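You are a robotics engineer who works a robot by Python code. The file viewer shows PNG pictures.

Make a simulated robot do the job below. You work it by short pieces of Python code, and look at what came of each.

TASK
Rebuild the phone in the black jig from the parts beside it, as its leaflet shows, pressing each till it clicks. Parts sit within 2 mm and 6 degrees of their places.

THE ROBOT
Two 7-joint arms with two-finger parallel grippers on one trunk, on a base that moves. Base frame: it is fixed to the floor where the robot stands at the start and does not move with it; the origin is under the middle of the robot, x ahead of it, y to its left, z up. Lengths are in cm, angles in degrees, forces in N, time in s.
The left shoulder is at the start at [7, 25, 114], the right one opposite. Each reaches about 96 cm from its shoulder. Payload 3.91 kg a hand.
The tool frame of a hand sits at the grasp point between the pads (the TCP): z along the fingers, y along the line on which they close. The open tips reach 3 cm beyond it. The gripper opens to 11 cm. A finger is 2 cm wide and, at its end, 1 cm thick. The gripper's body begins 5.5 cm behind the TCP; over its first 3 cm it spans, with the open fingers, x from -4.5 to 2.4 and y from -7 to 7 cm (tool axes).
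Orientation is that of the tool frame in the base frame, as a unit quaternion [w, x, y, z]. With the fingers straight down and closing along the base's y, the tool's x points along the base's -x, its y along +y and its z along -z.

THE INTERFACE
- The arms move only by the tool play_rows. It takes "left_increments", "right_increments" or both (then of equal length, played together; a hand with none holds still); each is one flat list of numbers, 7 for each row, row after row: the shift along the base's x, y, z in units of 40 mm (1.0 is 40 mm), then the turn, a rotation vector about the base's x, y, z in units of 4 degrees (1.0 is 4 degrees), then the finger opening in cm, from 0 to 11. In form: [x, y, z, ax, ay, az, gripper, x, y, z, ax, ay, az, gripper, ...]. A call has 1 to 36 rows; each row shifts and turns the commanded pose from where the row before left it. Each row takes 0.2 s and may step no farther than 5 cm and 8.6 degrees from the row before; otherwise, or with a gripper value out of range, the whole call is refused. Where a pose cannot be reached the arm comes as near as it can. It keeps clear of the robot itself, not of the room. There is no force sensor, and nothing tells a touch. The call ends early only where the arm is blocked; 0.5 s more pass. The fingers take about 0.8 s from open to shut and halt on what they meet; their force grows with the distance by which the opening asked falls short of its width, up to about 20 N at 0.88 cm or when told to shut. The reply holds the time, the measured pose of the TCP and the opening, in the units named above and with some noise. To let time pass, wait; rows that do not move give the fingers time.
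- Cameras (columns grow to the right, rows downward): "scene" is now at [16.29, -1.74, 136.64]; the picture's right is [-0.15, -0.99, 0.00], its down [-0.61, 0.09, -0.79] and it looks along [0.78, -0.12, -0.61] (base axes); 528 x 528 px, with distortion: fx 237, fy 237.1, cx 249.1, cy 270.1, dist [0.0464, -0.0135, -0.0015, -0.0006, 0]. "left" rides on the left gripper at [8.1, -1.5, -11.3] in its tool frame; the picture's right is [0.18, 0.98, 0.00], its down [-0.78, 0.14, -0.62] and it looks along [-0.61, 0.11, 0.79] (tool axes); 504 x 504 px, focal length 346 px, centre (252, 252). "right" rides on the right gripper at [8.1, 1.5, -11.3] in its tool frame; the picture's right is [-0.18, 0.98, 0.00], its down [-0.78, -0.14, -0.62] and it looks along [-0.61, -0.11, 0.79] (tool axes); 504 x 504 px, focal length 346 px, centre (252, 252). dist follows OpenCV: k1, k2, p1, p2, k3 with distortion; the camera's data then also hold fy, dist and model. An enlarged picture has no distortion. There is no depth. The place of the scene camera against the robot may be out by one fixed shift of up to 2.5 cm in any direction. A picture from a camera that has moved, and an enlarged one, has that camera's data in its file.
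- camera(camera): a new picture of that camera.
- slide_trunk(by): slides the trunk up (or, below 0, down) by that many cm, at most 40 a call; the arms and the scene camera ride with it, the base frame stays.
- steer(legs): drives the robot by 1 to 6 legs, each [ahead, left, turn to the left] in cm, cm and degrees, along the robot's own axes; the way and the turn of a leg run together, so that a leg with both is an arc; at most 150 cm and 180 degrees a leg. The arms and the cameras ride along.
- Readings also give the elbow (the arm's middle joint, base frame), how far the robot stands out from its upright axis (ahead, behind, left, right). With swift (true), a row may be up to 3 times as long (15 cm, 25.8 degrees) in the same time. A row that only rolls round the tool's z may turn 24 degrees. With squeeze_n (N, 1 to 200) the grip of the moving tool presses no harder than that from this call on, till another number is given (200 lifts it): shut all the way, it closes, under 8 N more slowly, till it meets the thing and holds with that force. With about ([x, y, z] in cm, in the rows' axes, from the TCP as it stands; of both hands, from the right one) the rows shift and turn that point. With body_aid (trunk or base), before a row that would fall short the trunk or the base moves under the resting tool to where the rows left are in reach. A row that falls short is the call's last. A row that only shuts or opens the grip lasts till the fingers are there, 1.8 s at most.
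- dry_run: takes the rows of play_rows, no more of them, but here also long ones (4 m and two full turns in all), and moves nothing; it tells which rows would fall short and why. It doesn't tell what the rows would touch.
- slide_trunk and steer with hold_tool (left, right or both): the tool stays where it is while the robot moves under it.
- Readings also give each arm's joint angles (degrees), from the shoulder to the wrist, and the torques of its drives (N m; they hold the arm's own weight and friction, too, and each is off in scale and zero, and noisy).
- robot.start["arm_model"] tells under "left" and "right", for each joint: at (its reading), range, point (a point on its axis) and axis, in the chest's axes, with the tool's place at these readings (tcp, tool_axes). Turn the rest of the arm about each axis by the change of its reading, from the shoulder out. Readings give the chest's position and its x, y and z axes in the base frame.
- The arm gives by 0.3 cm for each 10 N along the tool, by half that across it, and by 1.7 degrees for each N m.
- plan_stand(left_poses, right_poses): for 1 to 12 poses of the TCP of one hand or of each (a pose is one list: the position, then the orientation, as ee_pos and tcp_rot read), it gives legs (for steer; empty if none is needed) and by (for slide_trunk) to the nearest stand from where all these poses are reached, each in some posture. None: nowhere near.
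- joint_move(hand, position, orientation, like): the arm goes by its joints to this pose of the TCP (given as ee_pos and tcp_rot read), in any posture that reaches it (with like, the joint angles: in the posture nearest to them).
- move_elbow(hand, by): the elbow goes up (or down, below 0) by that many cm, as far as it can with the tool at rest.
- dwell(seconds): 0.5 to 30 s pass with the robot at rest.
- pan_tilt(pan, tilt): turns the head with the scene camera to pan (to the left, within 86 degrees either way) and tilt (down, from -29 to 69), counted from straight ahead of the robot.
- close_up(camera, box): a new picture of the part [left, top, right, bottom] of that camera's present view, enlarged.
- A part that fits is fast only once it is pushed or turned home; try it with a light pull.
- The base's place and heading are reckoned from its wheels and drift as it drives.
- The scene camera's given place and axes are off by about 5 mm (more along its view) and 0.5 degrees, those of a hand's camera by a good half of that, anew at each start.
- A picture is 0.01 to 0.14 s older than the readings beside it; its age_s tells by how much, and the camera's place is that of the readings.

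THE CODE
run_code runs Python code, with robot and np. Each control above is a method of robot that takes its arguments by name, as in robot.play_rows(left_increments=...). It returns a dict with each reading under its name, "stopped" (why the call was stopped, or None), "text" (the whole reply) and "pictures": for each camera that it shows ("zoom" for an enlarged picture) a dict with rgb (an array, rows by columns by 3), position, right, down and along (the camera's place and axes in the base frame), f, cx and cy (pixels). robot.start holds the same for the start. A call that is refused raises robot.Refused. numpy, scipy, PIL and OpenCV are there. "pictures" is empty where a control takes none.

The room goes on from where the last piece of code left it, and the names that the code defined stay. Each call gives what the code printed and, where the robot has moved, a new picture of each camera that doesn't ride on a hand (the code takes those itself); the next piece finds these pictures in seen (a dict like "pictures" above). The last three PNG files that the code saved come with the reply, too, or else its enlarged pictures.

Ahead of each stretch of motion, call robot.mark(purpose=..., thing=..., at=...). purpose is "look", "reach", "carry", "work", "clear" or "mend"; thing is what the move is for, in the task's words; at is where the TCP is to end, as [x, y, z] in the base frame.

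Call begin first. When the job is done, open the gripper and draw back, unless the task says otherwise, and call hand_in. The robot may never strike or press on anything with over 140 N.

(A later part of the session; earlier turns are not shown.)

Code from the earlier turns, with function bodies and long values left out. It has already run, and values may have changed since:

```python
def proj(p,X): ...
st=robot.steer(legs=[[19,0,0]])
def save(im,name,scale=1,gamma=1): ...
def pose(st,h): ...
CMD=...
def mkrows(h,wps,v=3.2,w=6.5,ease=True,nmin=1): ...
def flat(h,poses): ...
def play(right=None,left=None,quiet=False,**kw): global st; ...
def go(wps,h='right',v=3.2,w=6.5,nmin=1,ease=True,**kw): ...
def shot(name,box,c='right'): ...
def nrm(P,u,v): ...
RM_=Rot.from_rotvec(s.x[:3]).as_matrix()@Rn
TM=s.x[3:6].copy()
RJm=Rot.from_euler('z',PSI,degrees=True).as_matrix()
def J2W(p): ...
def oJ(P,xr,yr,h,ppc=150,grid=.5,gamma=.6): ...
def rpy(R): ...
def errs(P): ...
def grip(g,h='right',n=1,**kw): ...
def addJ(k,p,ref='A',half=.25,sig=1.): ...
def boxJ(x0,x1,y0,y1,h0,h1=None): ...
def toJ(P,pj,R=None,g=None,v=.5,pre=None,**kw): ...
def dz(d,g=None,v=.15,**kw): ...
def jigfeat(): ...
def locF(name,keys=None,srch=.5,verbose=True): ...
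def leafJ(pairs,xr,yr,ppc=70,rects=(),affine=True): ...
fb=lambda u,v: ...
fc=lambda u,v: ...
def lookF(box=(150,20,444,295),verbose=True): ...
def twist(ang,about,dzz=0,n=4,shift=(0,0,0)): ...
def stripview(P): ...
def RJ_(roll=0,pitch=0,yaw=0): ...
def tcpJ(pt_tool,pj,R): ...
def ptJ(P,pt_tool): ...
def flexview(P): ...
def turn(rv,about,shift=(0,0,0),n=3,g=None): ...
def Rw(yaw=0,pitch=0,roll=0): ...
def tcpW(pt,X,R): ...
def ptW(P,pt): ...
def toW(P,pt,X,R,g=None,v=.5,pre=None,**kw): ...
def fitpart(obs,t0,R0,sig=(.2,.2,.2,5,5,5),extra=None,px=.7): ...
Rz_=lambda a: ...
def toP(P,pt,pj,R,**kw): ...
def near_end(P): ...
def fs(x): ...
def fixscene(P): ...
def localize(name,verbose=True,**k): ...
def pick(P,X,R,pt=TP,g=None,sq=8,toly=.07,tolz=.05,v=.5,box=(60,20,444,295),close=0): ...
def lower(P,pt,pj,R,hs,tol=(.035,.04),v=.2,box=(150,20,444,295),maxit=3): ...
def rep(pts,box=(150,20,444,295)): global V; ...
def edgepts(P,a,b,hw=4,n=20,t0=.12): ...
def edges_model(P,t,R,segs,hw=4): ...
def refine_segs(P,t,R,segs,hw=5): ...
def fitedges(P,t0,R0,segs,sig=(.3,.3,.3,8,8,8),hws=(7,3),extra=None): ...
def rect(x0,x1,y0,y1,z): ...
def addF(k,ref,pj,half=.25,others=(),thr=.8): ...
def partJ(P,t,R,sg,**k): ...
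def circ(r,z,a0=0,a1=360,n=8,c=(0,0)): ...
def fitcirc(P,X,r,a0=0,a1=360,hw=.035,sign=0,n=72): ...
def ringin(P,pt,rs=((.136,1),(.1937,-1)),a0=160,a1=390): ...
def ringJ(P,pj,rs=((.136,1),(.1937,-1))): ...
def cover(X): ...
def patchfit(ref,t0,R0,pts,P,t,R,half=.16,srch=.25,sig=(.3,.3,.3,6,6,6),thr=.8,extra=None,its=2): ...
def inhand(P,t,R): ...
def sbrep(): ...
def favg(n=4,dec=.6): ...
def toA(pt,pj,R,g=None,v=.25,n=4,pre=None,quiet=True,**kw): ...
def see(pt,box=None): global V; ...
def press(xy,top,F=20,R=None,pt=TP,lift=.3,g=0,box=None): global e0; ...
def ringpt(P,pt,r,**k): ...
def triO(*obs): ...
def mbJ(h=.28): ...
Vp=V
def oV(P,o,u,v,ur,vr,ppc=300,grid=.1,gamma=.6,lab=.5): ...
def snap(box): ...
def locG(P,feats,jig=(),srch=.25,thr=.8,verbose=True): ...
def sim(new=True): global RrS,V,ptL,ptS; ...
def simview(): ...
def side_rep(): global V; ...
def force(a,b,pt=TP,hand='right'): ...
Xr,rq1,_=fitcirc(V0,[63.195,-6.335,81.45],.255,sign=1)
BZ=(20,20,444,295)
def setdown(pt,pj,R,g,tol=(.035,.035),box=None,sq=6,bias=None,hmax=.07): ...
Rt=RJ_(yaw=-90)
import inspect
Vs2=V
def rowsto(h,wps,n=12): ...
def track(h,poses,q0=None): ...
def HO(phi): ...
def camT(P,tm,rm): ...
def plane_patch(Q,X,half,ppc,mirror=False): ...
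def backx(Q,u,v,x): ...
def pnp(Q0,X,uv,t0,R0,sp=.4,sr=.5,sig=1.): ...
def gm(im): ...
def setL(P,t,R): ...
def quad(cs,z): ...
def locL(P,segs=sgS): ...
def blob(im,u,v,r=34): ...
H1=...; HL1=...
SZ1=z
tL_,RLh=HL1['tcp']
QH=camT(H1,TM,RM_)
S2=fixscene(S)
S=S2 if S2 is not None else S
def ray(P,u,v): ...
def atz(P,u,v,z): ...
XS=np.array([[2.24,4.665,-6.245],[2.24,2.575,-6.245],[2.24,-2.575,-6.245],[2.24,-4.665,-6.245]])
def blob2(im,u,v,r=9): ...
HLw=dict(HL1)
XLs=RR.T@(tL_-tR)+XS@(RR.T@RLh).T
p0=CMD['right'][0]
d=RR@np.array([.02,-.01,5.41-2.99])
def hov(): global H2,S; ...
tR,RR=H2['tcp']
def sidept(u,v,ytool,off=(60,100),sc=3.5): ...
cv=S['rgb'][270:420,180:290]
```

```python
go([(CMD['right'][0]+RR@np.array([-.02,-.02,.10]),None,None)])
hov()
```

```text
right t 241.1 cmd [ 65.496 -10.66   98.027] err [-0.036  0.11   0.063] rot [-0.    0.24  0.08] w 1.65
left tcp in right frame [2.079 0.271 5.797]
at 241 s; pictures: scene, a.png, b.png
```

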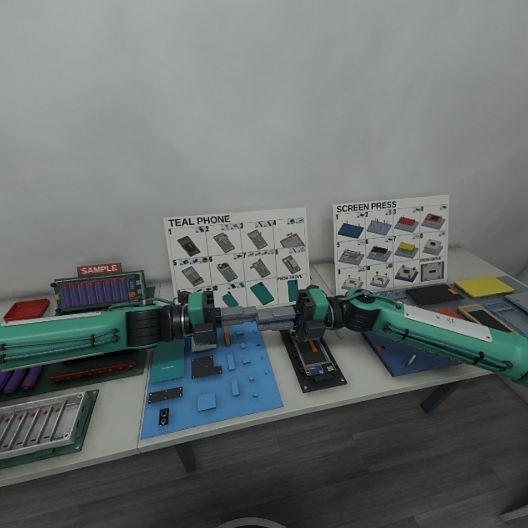

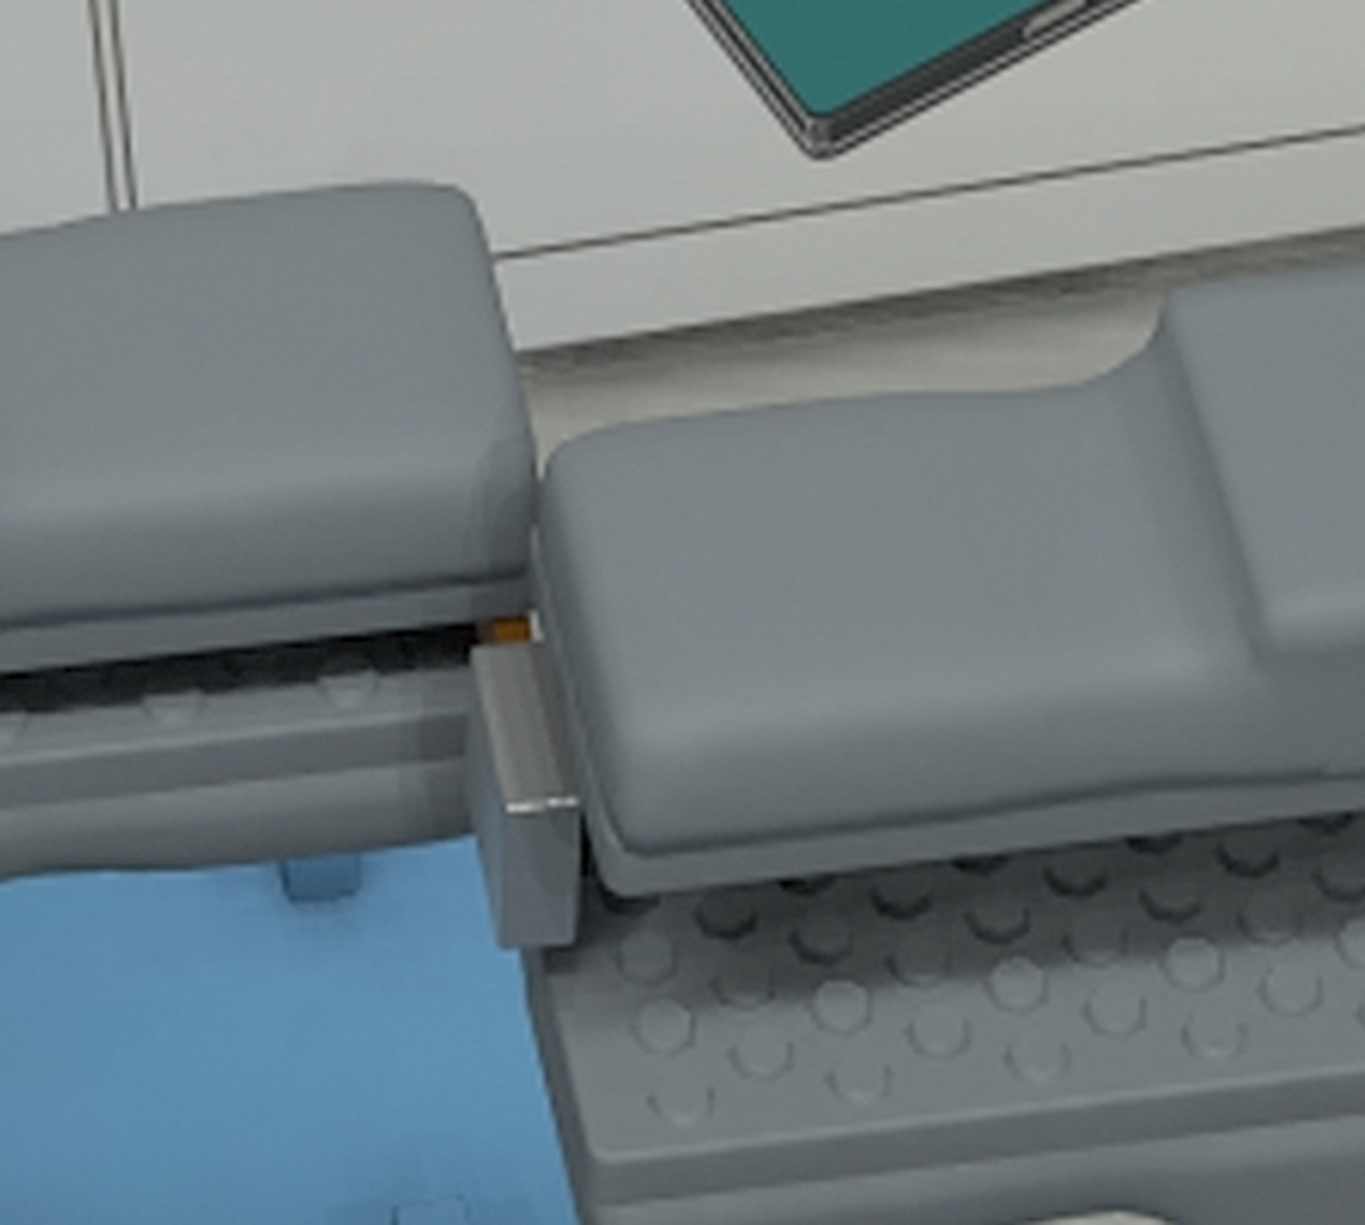

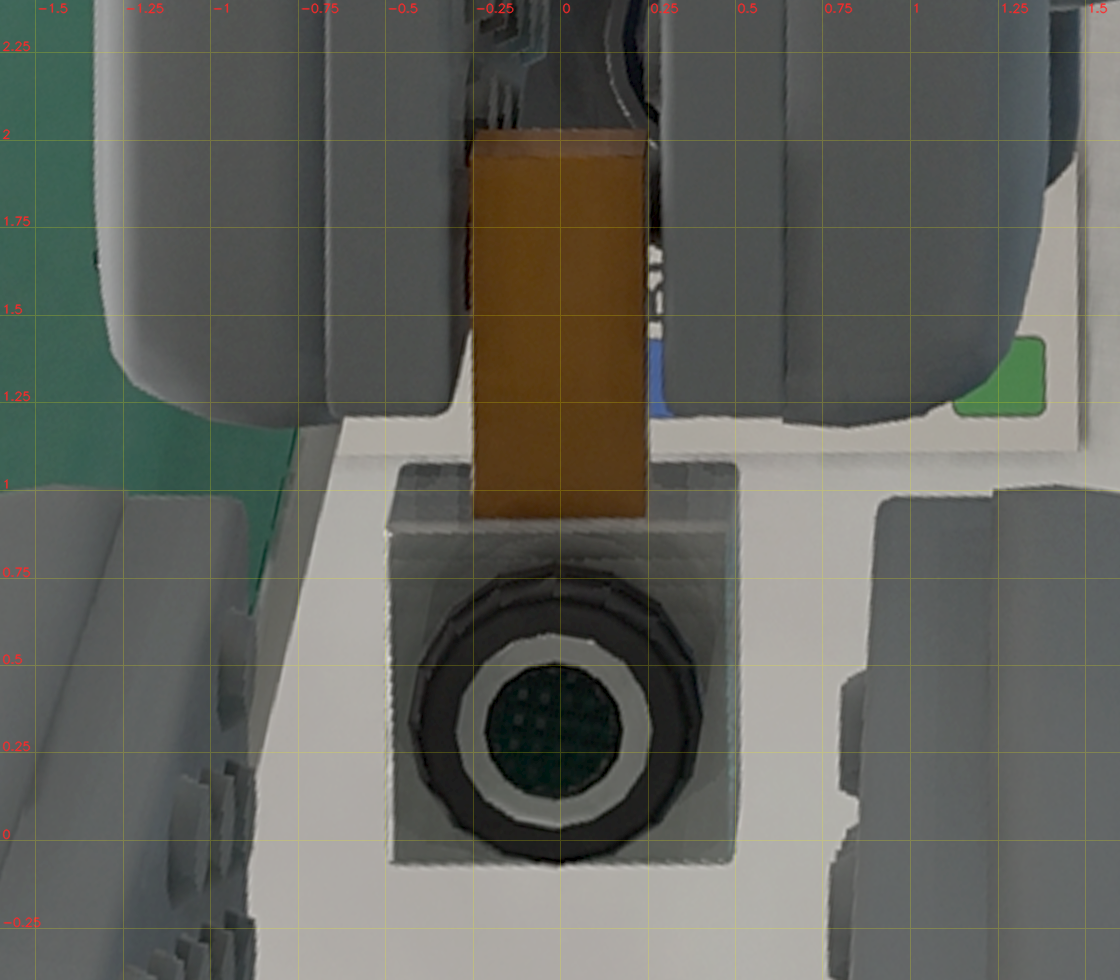

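```python
grip(0,squeeze_n=6); hov(); print(st['left_width'],st['right_width'])
```

```text
right t 242.1 cmd [ 65.496 -10.66   98.027] err [-0.236  0.15   0.023] rot [-0.    0.24  0.24] w 0.97
left tcp in right frame [2.275 0.21  5.74 ]
0.45 0.97
at 242 s; pictures: scene, a.png, b.png
```

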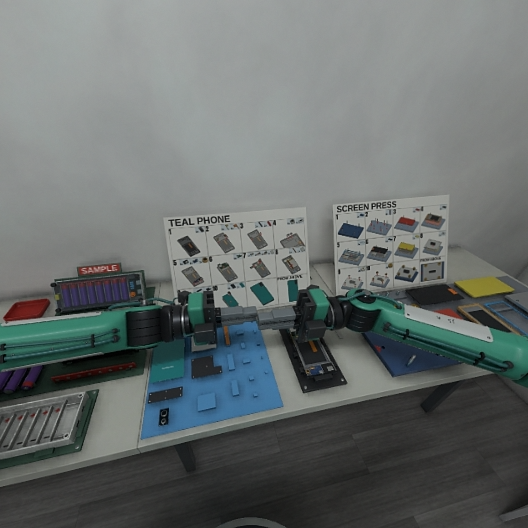

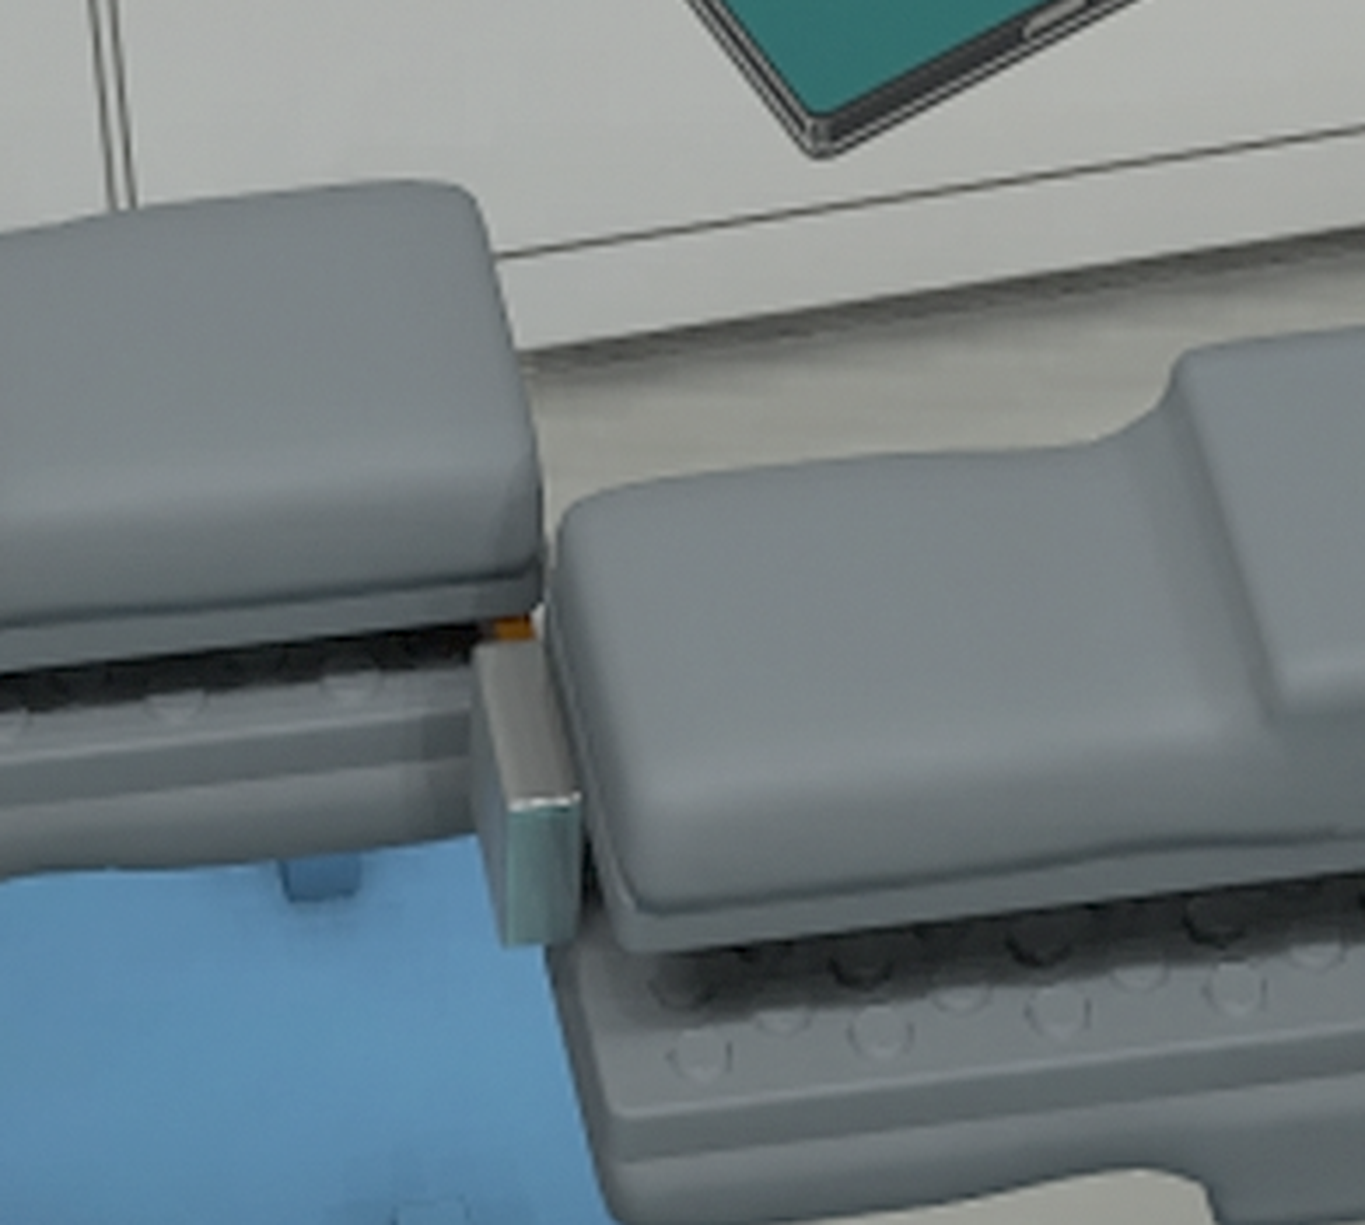

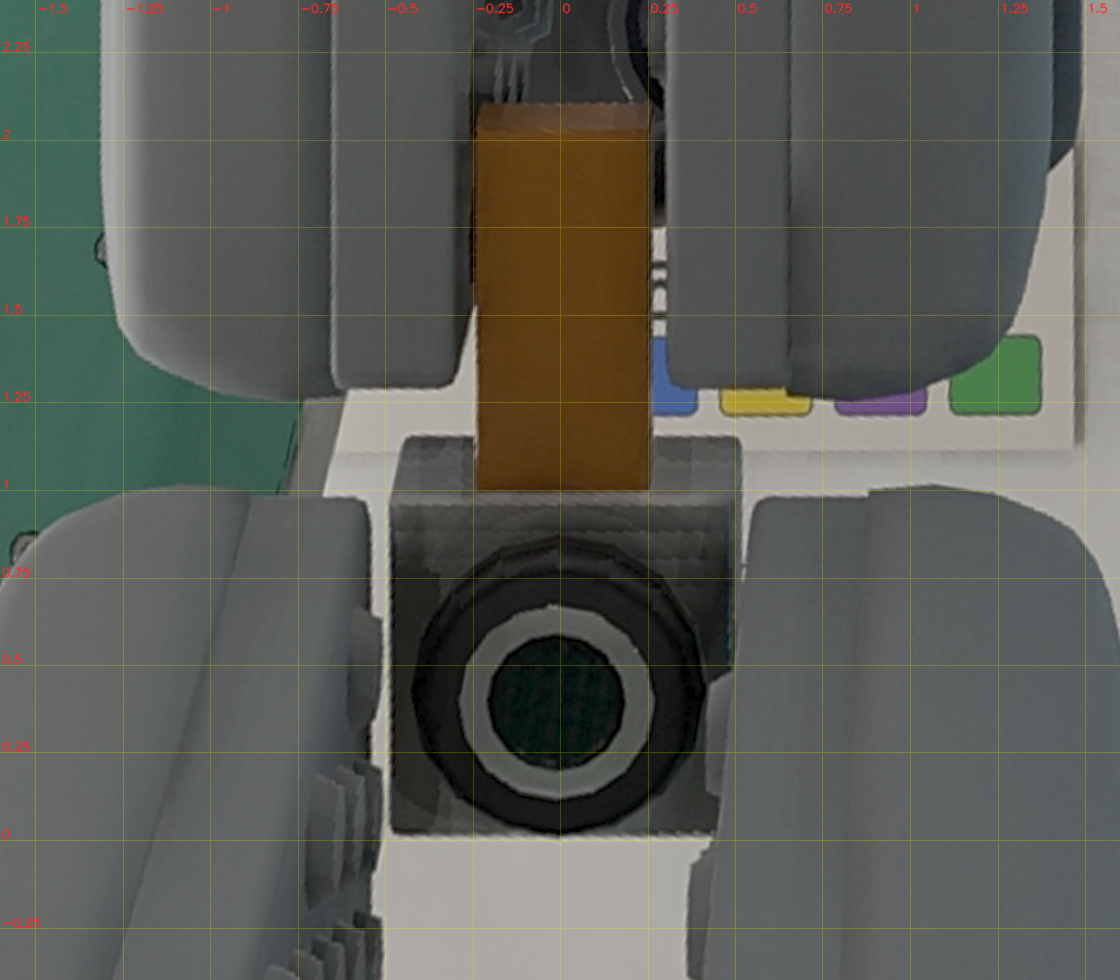

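```python
tR,RR=H2['tcp']
for nme,(u,v),y in [('near lens',(579,800),-.5),('far lens',(546,640),-.5),('near back',(510,805),-.5),('far back',(473,645),-.5),('low lens',(575,940),.5),('up pad near',(623,945),-.55),('up pad mid',(595,860),-.55),('low near',(612,1112),.55),('low mid',(572,960),.55)]:
    print(nme,sidept(u,v,y))
QH=camT(H2,TM,RM_)
# ring size as a range cue, in three pictures
def ringT(P,X,r,sign):
    Q=camT(P,TM,RM_); b=fitcirc(Q,X,r,sign=sign,hw=.03); return b
for P,X in((H1,[.52-.0,-.01,5.29]),(H2,[.47,-.0,2.87])):
    print([ (np.round(b[0],3),round(b[1],4),round(b[2],4)) for b in (ringT(P,X,.19,1),ringT(P,X,.275,-1))])
save(S['rgb'][270:440,180:290],'a.png',scale=8,gamma=.5)
```

```text
near lens [-0.086 -0.5    2.845]
far lens [ 0.876 -0.504  2.817]
near back [-0.068 -0.5    3.161]
far back [ 0.897 -0.504  3.156]
low lens [-0.058  0.5    2.826]
up pad near [-0.983 -0.546  2.817]
up pad mid [-0.484 -0.548  2.849]
low near [-1.021  0.554  2.837]
low mid [-0.13   0.551  2.852]
[(array([ 0.499, -0.008,  5.29 ]), np.float64(0.193), np.float64(0.001)), (array([ 0.5  , -0.009,  5.29 ]), np.float64(0.273), np.float64(0.0014))]
[(array([0.465, 0.   , 2.87 ]), np.float64(0.1934), np.float64(0.0011)), (array([0.466, 0.001, 2.87 ]), np.float64(0.2719), np.float64(0.0016))]
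at 242 s; pictures: a.png
```

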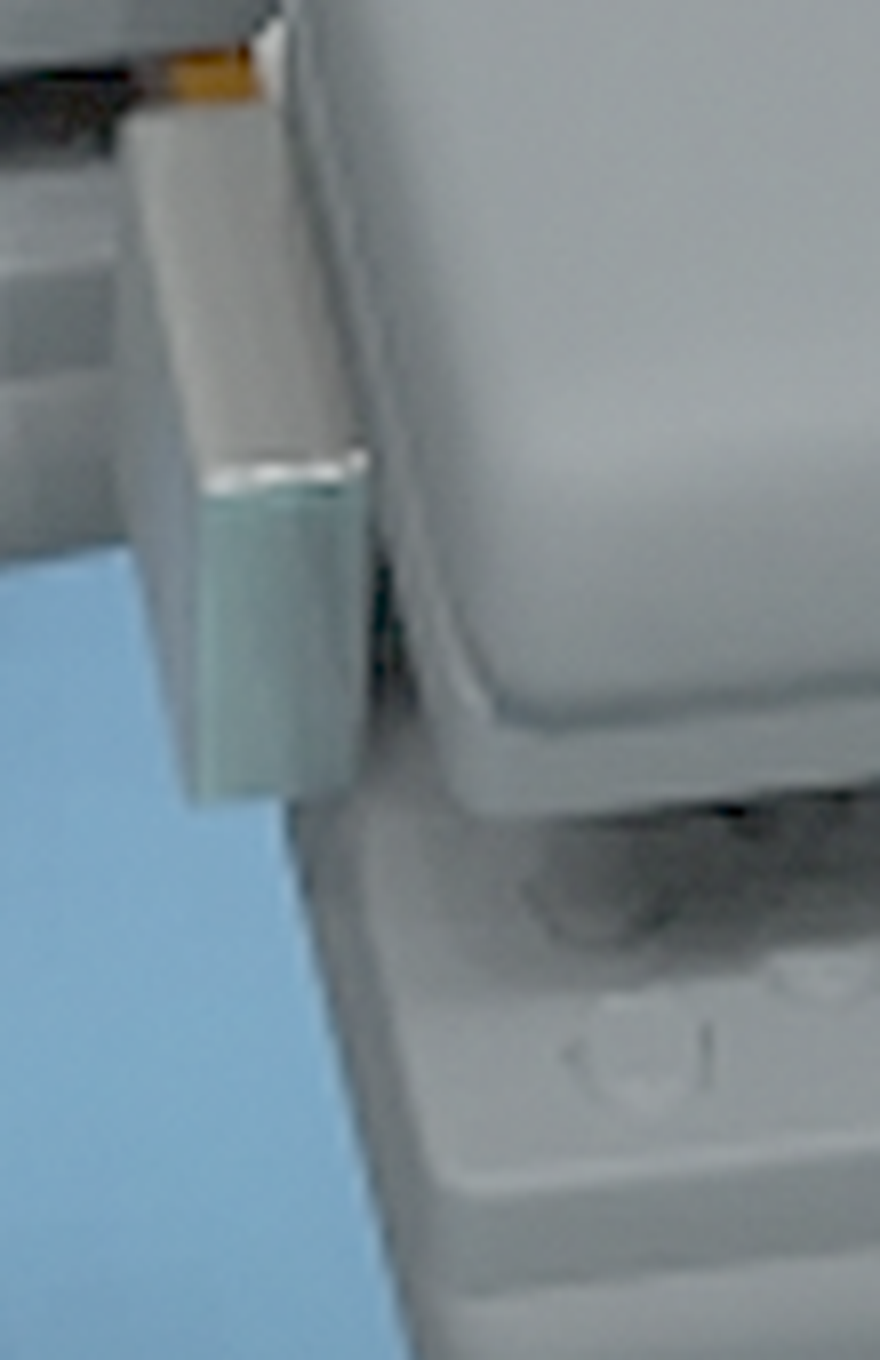

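```python
grip(0,squeeze_n=12); print(st['left_width'],st['right_width'])
if st['right_width']>.92:
    robot.mark(purpose='clear',thing='small rear camera',at=[float(x) for x in CMD['left'][0]])
    grip(1.4,h='left'); print(st['left_width'],st['right_width'])
hov()
```

```text
right t 242.6 cmd [ 65.496 -10.66   98.027] err [-0.216  0.19   0.013] rot [-0.08  0.24  0.24] w 0.96
0.45 0.96
left t 243.2 cmd [67.75 -4.92 98.  ] err [-0.21  0.16 -0.18] rot [ 0.    0.49 -0.16] w 1.32
1.32 0.91
left tcp in right frame [2.145 0.191 5.781]
at 243 s; pictures: scene, a.png, b.png
```

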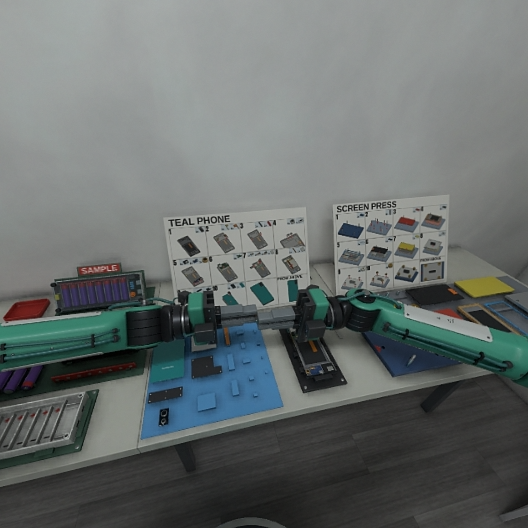

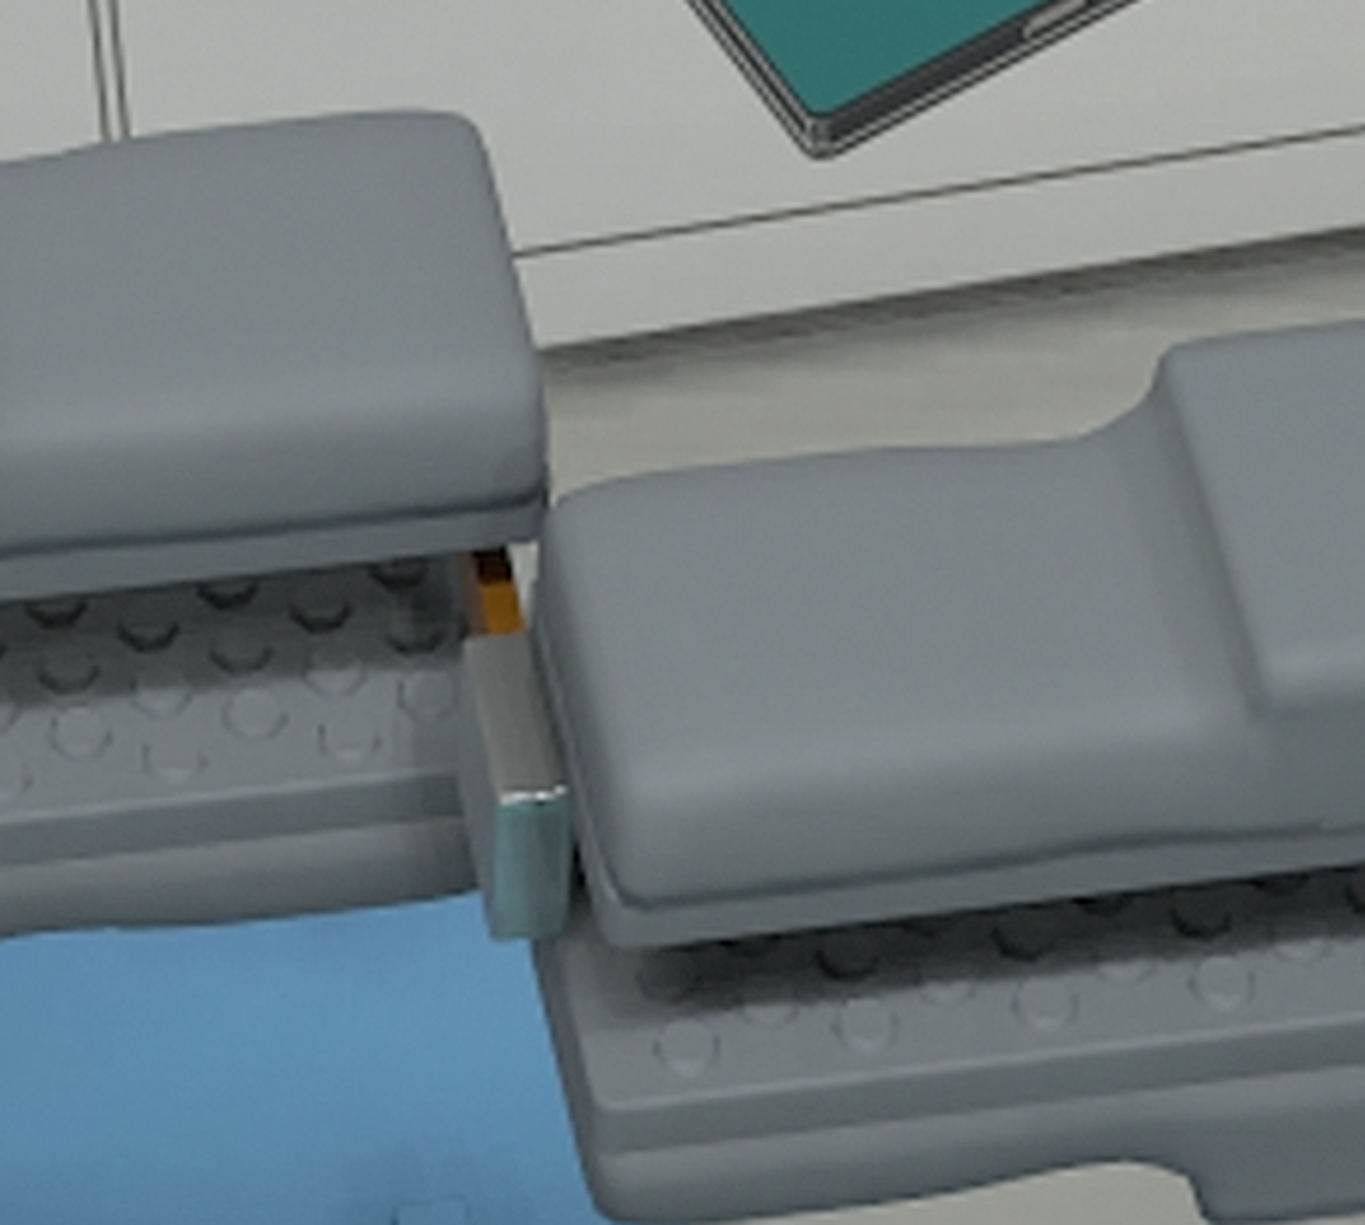

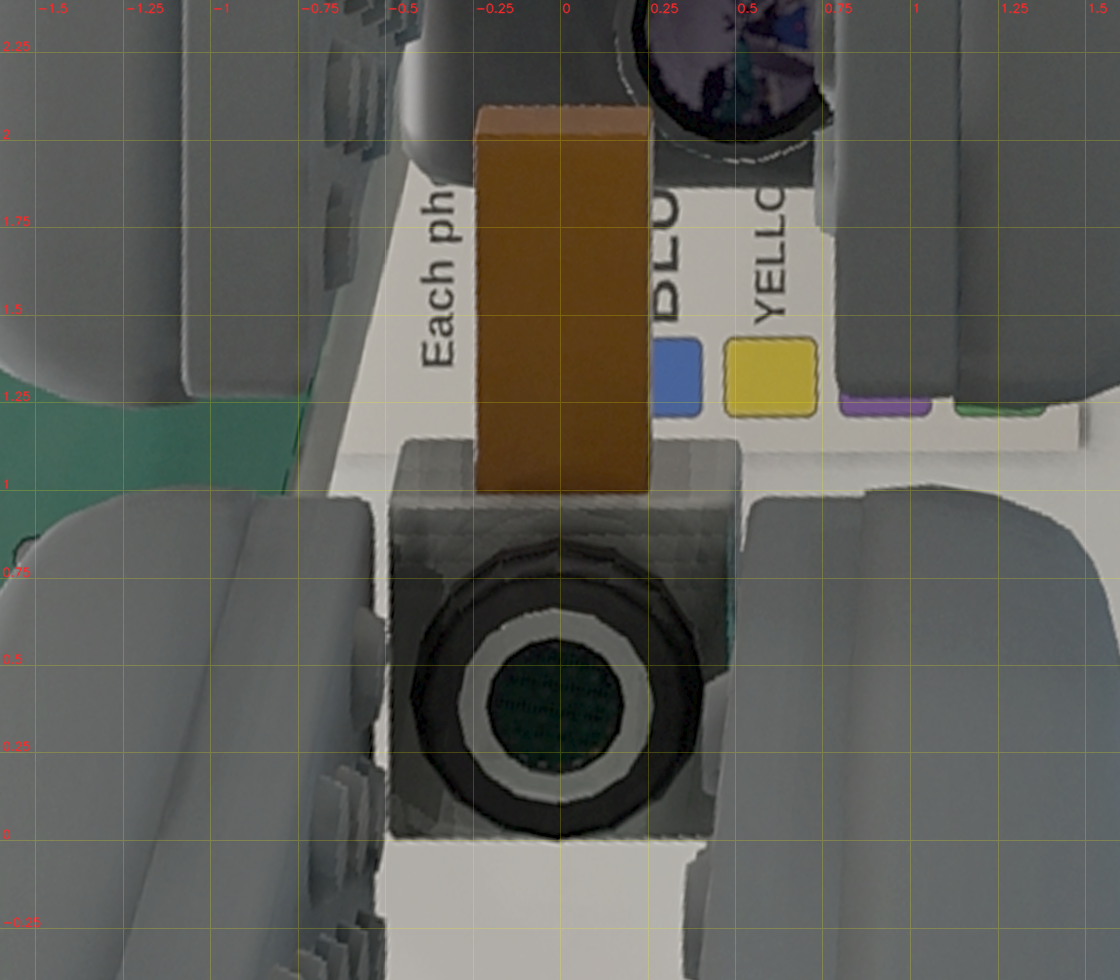

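```python
PC=np.array([.485,0,2.99]); Rt2=Rz_(-.8)@Rt
pj=[5.51,-2.545,1.45]; tgt=J2W(tcpJ(PC,pj,Rt2))-np.array([-.1,.18,-.03])
robot.mark(purpose='carry',thing='small rear camera',at=[float(x) for x in tgt-[0,0,.75]])
pl=CMD['left'][0]; pr=CMD['right'][0]
L=mkrows('left',[(pl+[0,3,0],None,1.4),([58,34,102],Rw(-60),1.4)],v=2.6,w=6.5)
Rq=mkrows('right',[(pr+[0,-2,0],None,0),(tgt+[0,0,2.5],Rt2,0),(tgt,Rt2,0)],v=1.5,w=6.5)
print(len(L),len(Rq),tgt); n=max(len(L),len(Rq))
r=robot.dry_run(left_increments=flat('left',L+[L[-1]]*(n-len(L))),right_increments=flat('right',Rq+[Rq[-1]]*(n-len(Rq)))); print(r['text'])
if 'every row' in r['text']:
    play(left=L,right=Rq)
    V=lookF(BZ,verbose=True); print(ptJ(V,PC),rpy(RJm.T@V['T'][1]),errs(V)[0])
    save(V['rgb'],'a.png',scale=.7,gamma=.7)
```

```text
24 24 [ 74.636 -25.276  86.25 ]
every row is in reach
right t 249.2 cmd [ 74.636 -25.276  86.25 ] err [-0.166  0.096 -0.11 ] rot [-0.16 -0.    0.04] w 0.91
left t 249.2 cmd [ 58.  34. 102.] err [-0.09  0.21 -0.12] rot [-0.17 -0.3   0.16] w 1.32
v170 frame: n 20 res 1.1 J [ 5.484 -3.006  4.463] rpy [  0.23  -0.02 -89.95] d prior [ 0.    0.09  0.04  0.15 -0.21  0.76]
[ 5.496 -2.522  1.473] [  0.23  -0.02 -89.95] [-0.12   0.203 -0.007]
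at 249 s; pictures: scene, a.png
```

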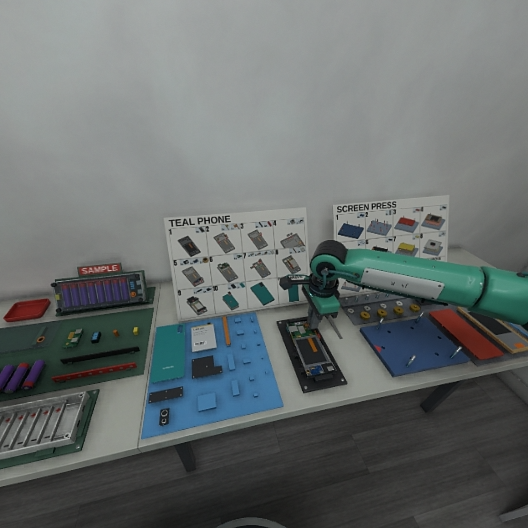

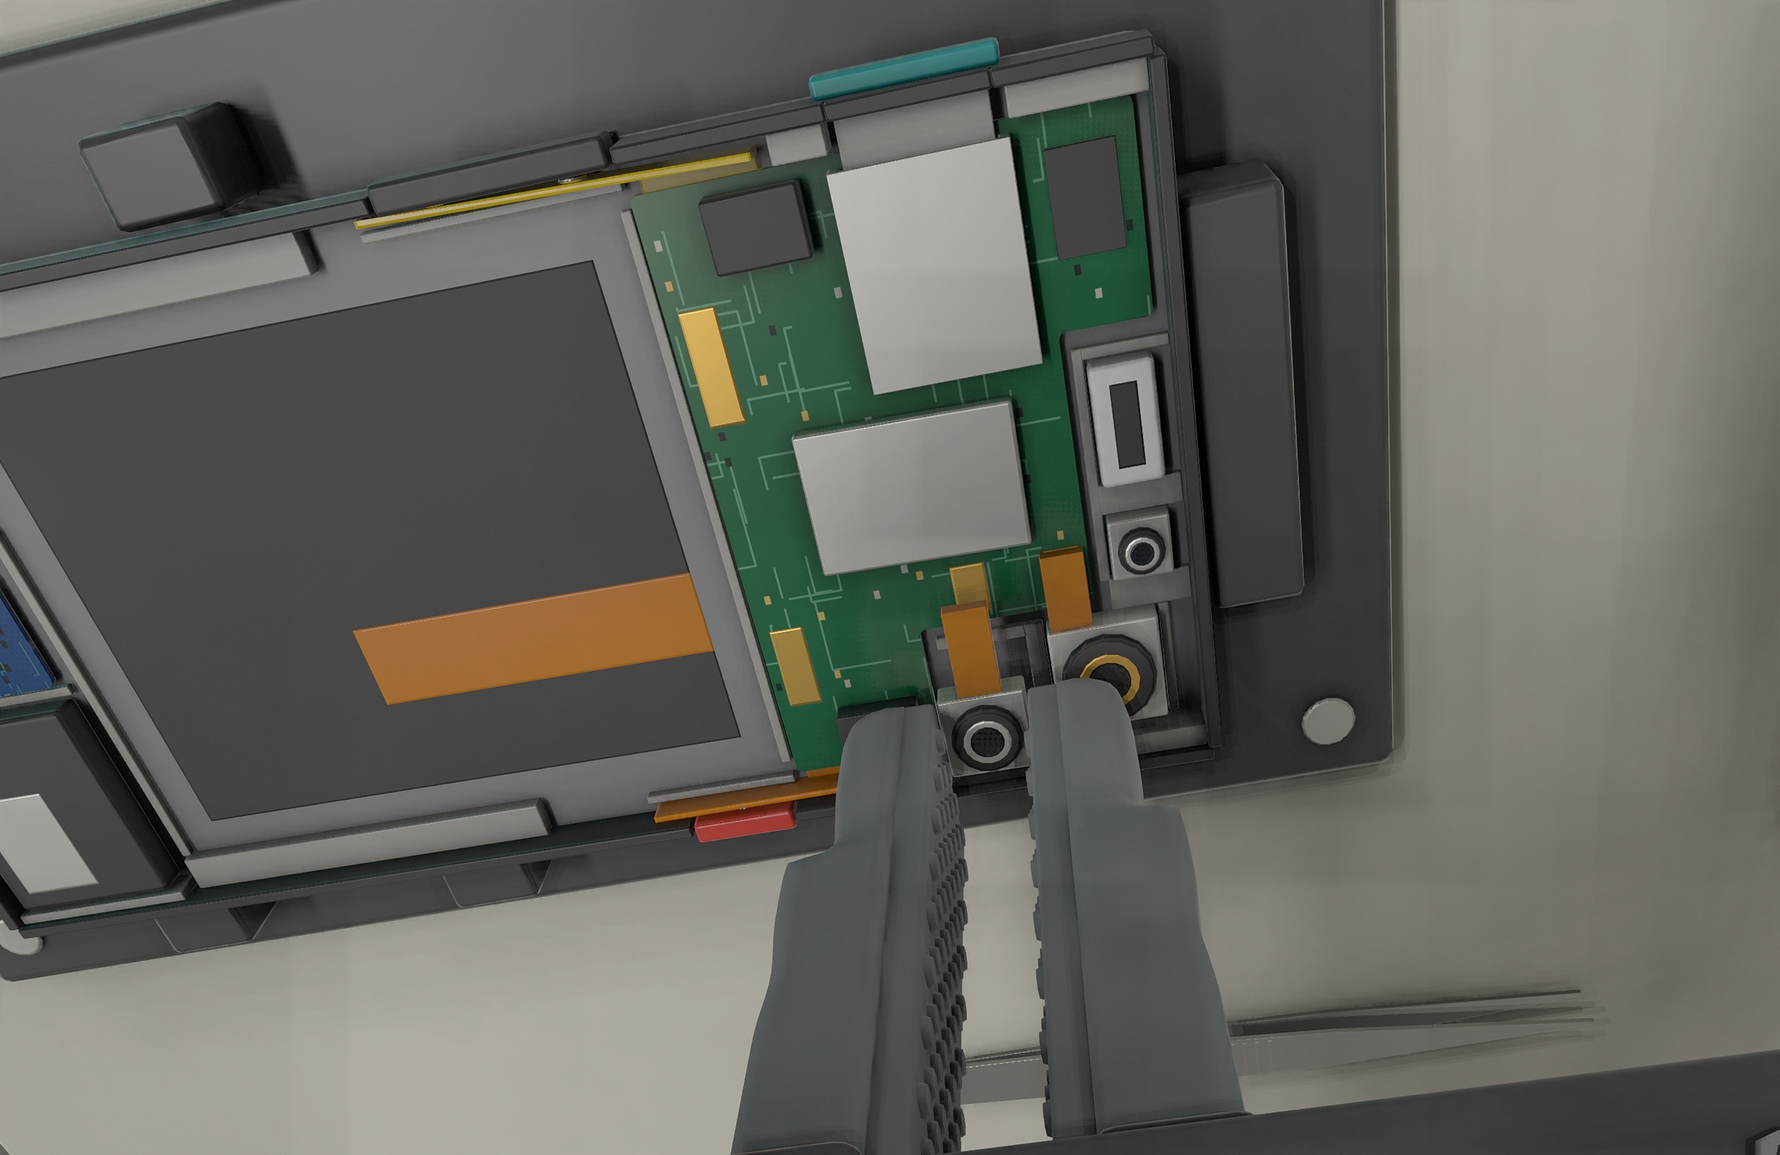

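```python
print([ (np.round(b[0],3),round(b[1],4),round(b[2],4)) for b in (ringT(V,[.46,0,2.87],.193,1),ringT(V,[.46,0,2.87],.272,-1))])
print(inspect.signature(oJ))
A=oJ(Vs2,(4.5,6.6),(-3.6,-.7),.12,ppc=300,grid=.1) 
B=oJ(Vp,(4.5,6.6),(-3.6,-.7),.12,ppc=300,grid=.1)
save(np.hstack([A,B]),'a.png')
ringJ(V,[6.96,-2.57,.56],((rq1,1),))
```

```text
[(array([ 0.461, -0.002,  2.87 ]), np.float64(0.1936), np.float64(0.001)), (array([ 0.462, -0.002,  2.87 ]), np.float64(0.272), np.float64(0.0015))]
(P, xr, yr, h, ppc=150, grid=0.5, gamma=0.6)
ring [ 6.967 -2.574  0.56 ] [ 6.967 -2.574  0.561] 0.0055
at 249 s; pictures: a.png
```

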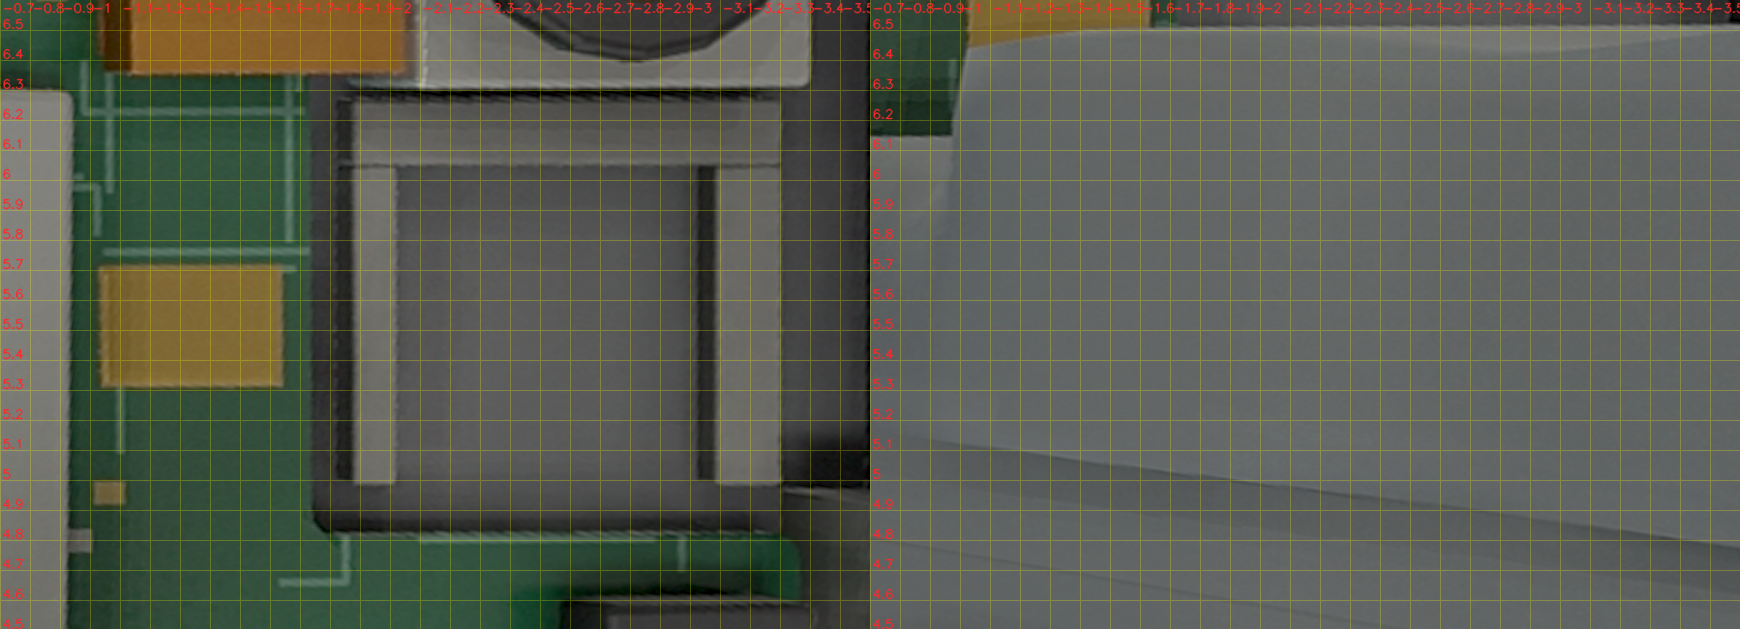

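```python
PC=np.array([.48,0,2.99])
ok=setdown(PC,[5.513,-2.55,.72],Rt,1.5,tol=(.03,.03),box=BZ,hmax=.05); print(ok)
save(V['rgb'][700:1300,1100:1800],'a.png',scale=2,gamma=.7)
```

```text
t 250.8 [ 5.55  -2.534  0.736] [  0.29  -0.16 -89.88] e [-0.098  0.228  0.01 ]
t 251.2 [ 5.548 -2.54   0.737] [  0.31  -0.16 -89.88] e [-0.071  0.237  0.012]
t 251.5 [ 5.54  -2.548  0.735] [  0.33  -0.17 -89.85] e [-0.053  0.238  0.013]
t 252.1 [ 5.441 -3.075  0.744] [ -0.24  -0.07 -89.83] e [-0.12   0.182  0.03 ]
True
at 252 s; pictures: scene, a.png
```

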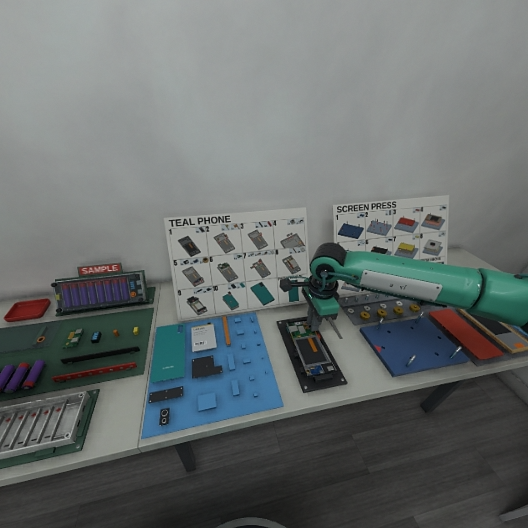

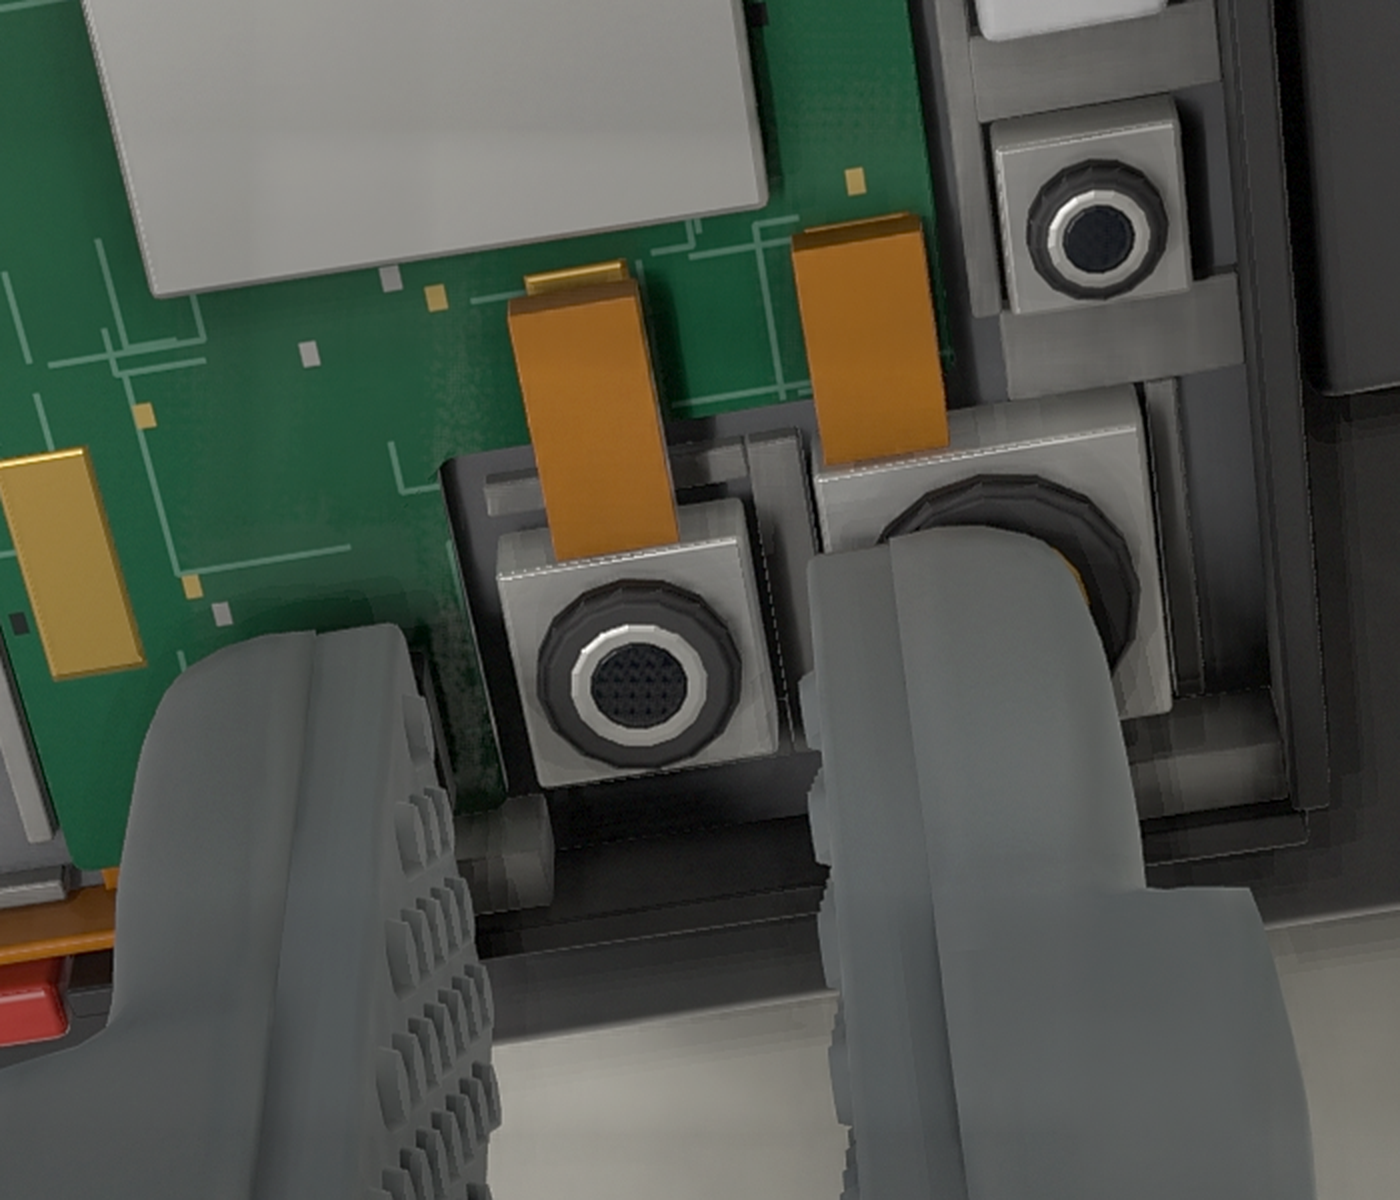

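```python
rs1,rs2=.1935,.2722
ringJ(V,[5.53,-2.55,.58],((rs1,1),(rs2,-1)))
# model from the hand-over picture, on the lens-side face (z=0), part axes = J axes
Qm=camT(H2,TM,RM_); Rm_=np.array([[0,1,0],[1,0,0],[0,0,-1.]])
sgc=[((-.49,-.4,0),(-.49,.4,0)),((-.4,-.49,0),(.3,-.49,0)),((-.24,.6,-.03),(-.24,1.45,-.03)),((.245,.6,-.03),(.245,1.45,-.03)),((-.2,1.53,-.03),(.2,1.53,-.03)),((-.2,.515,-.03),(.2,.515,-.03))]
t1,R1_=partJ(V,J2W([5.53,-2.55,.46]),RJm,sgc,hws=(10,5,3))
A=oJ(V,(4.6,6.5),(-3.5,-.7),.46,ppc=300,grid=.1); B=oJ(V,(4.6,6.5),(-3.5,-.7),.13,ppc=300,grid=.1)
save(np.hstack([A,B]),'a.png')
```

```text
ring [ 5.499 -2.584  0.58 ] [ 5.57  -2.155  1.38 ] 0.0125
ring [ 5.548 -2.54   0.58 ] [ 5.563 -2.447  0.755] 0.0138
edges d [ 0.043  0.381  0.814  4.988 -0.538  0.326] sd [0.002 0.013 0.025 0.188 0.348 0.051] res 0.81
part J [ 5.592 -2.171  1.274] [ 5.  -0.8  0.3]
at 252 s; pictures: a.png
```

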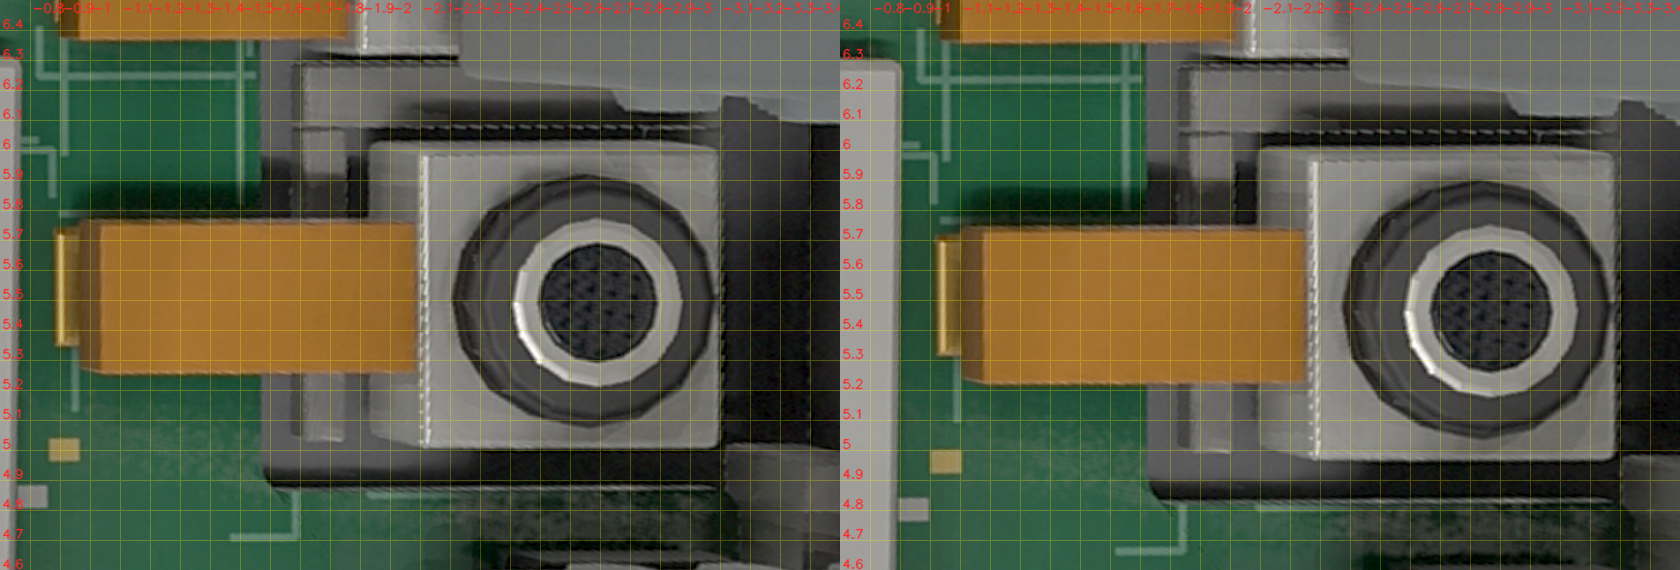

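```python
ringJ(V,[5.50,-2.53,.58],((rs1,1),(rs2,-1)))
w_=st['right_width']; FP=np.array([-.28,w_/2+.43,3]); print(w_)
robot.mark(purpose='work',thing='small rear camera',at=[float(x) for x in J2W(tcpJ(FP,[5.5,-2.55,.55],Rt))])
press([5.5,-2.55],.55,22,R=Rt,pt=FP,lift=.22,g=1.5,box=BZ)
save(V['rgb'][600:1300,900:1900],'a.png',scale=1.5,gamma=.7)
```

```text
ring [ 5.487 -2.553  0.58 ] [ 5.357 -3.331 -0.874] 0.0134
ring [ 5.502 -2.523  0.58 ] [ 5.535 -2.321  0.959] 0.0136
1.46
254.4 F 20.5 [ 5.545 -2.684  0.622] [  0.1   -0.15 -90.07] [14.66, 0.86, 5.55, 1.8, 0.03, -0.6, -0.06]
at 254 s; pictures: scene, a.png
```

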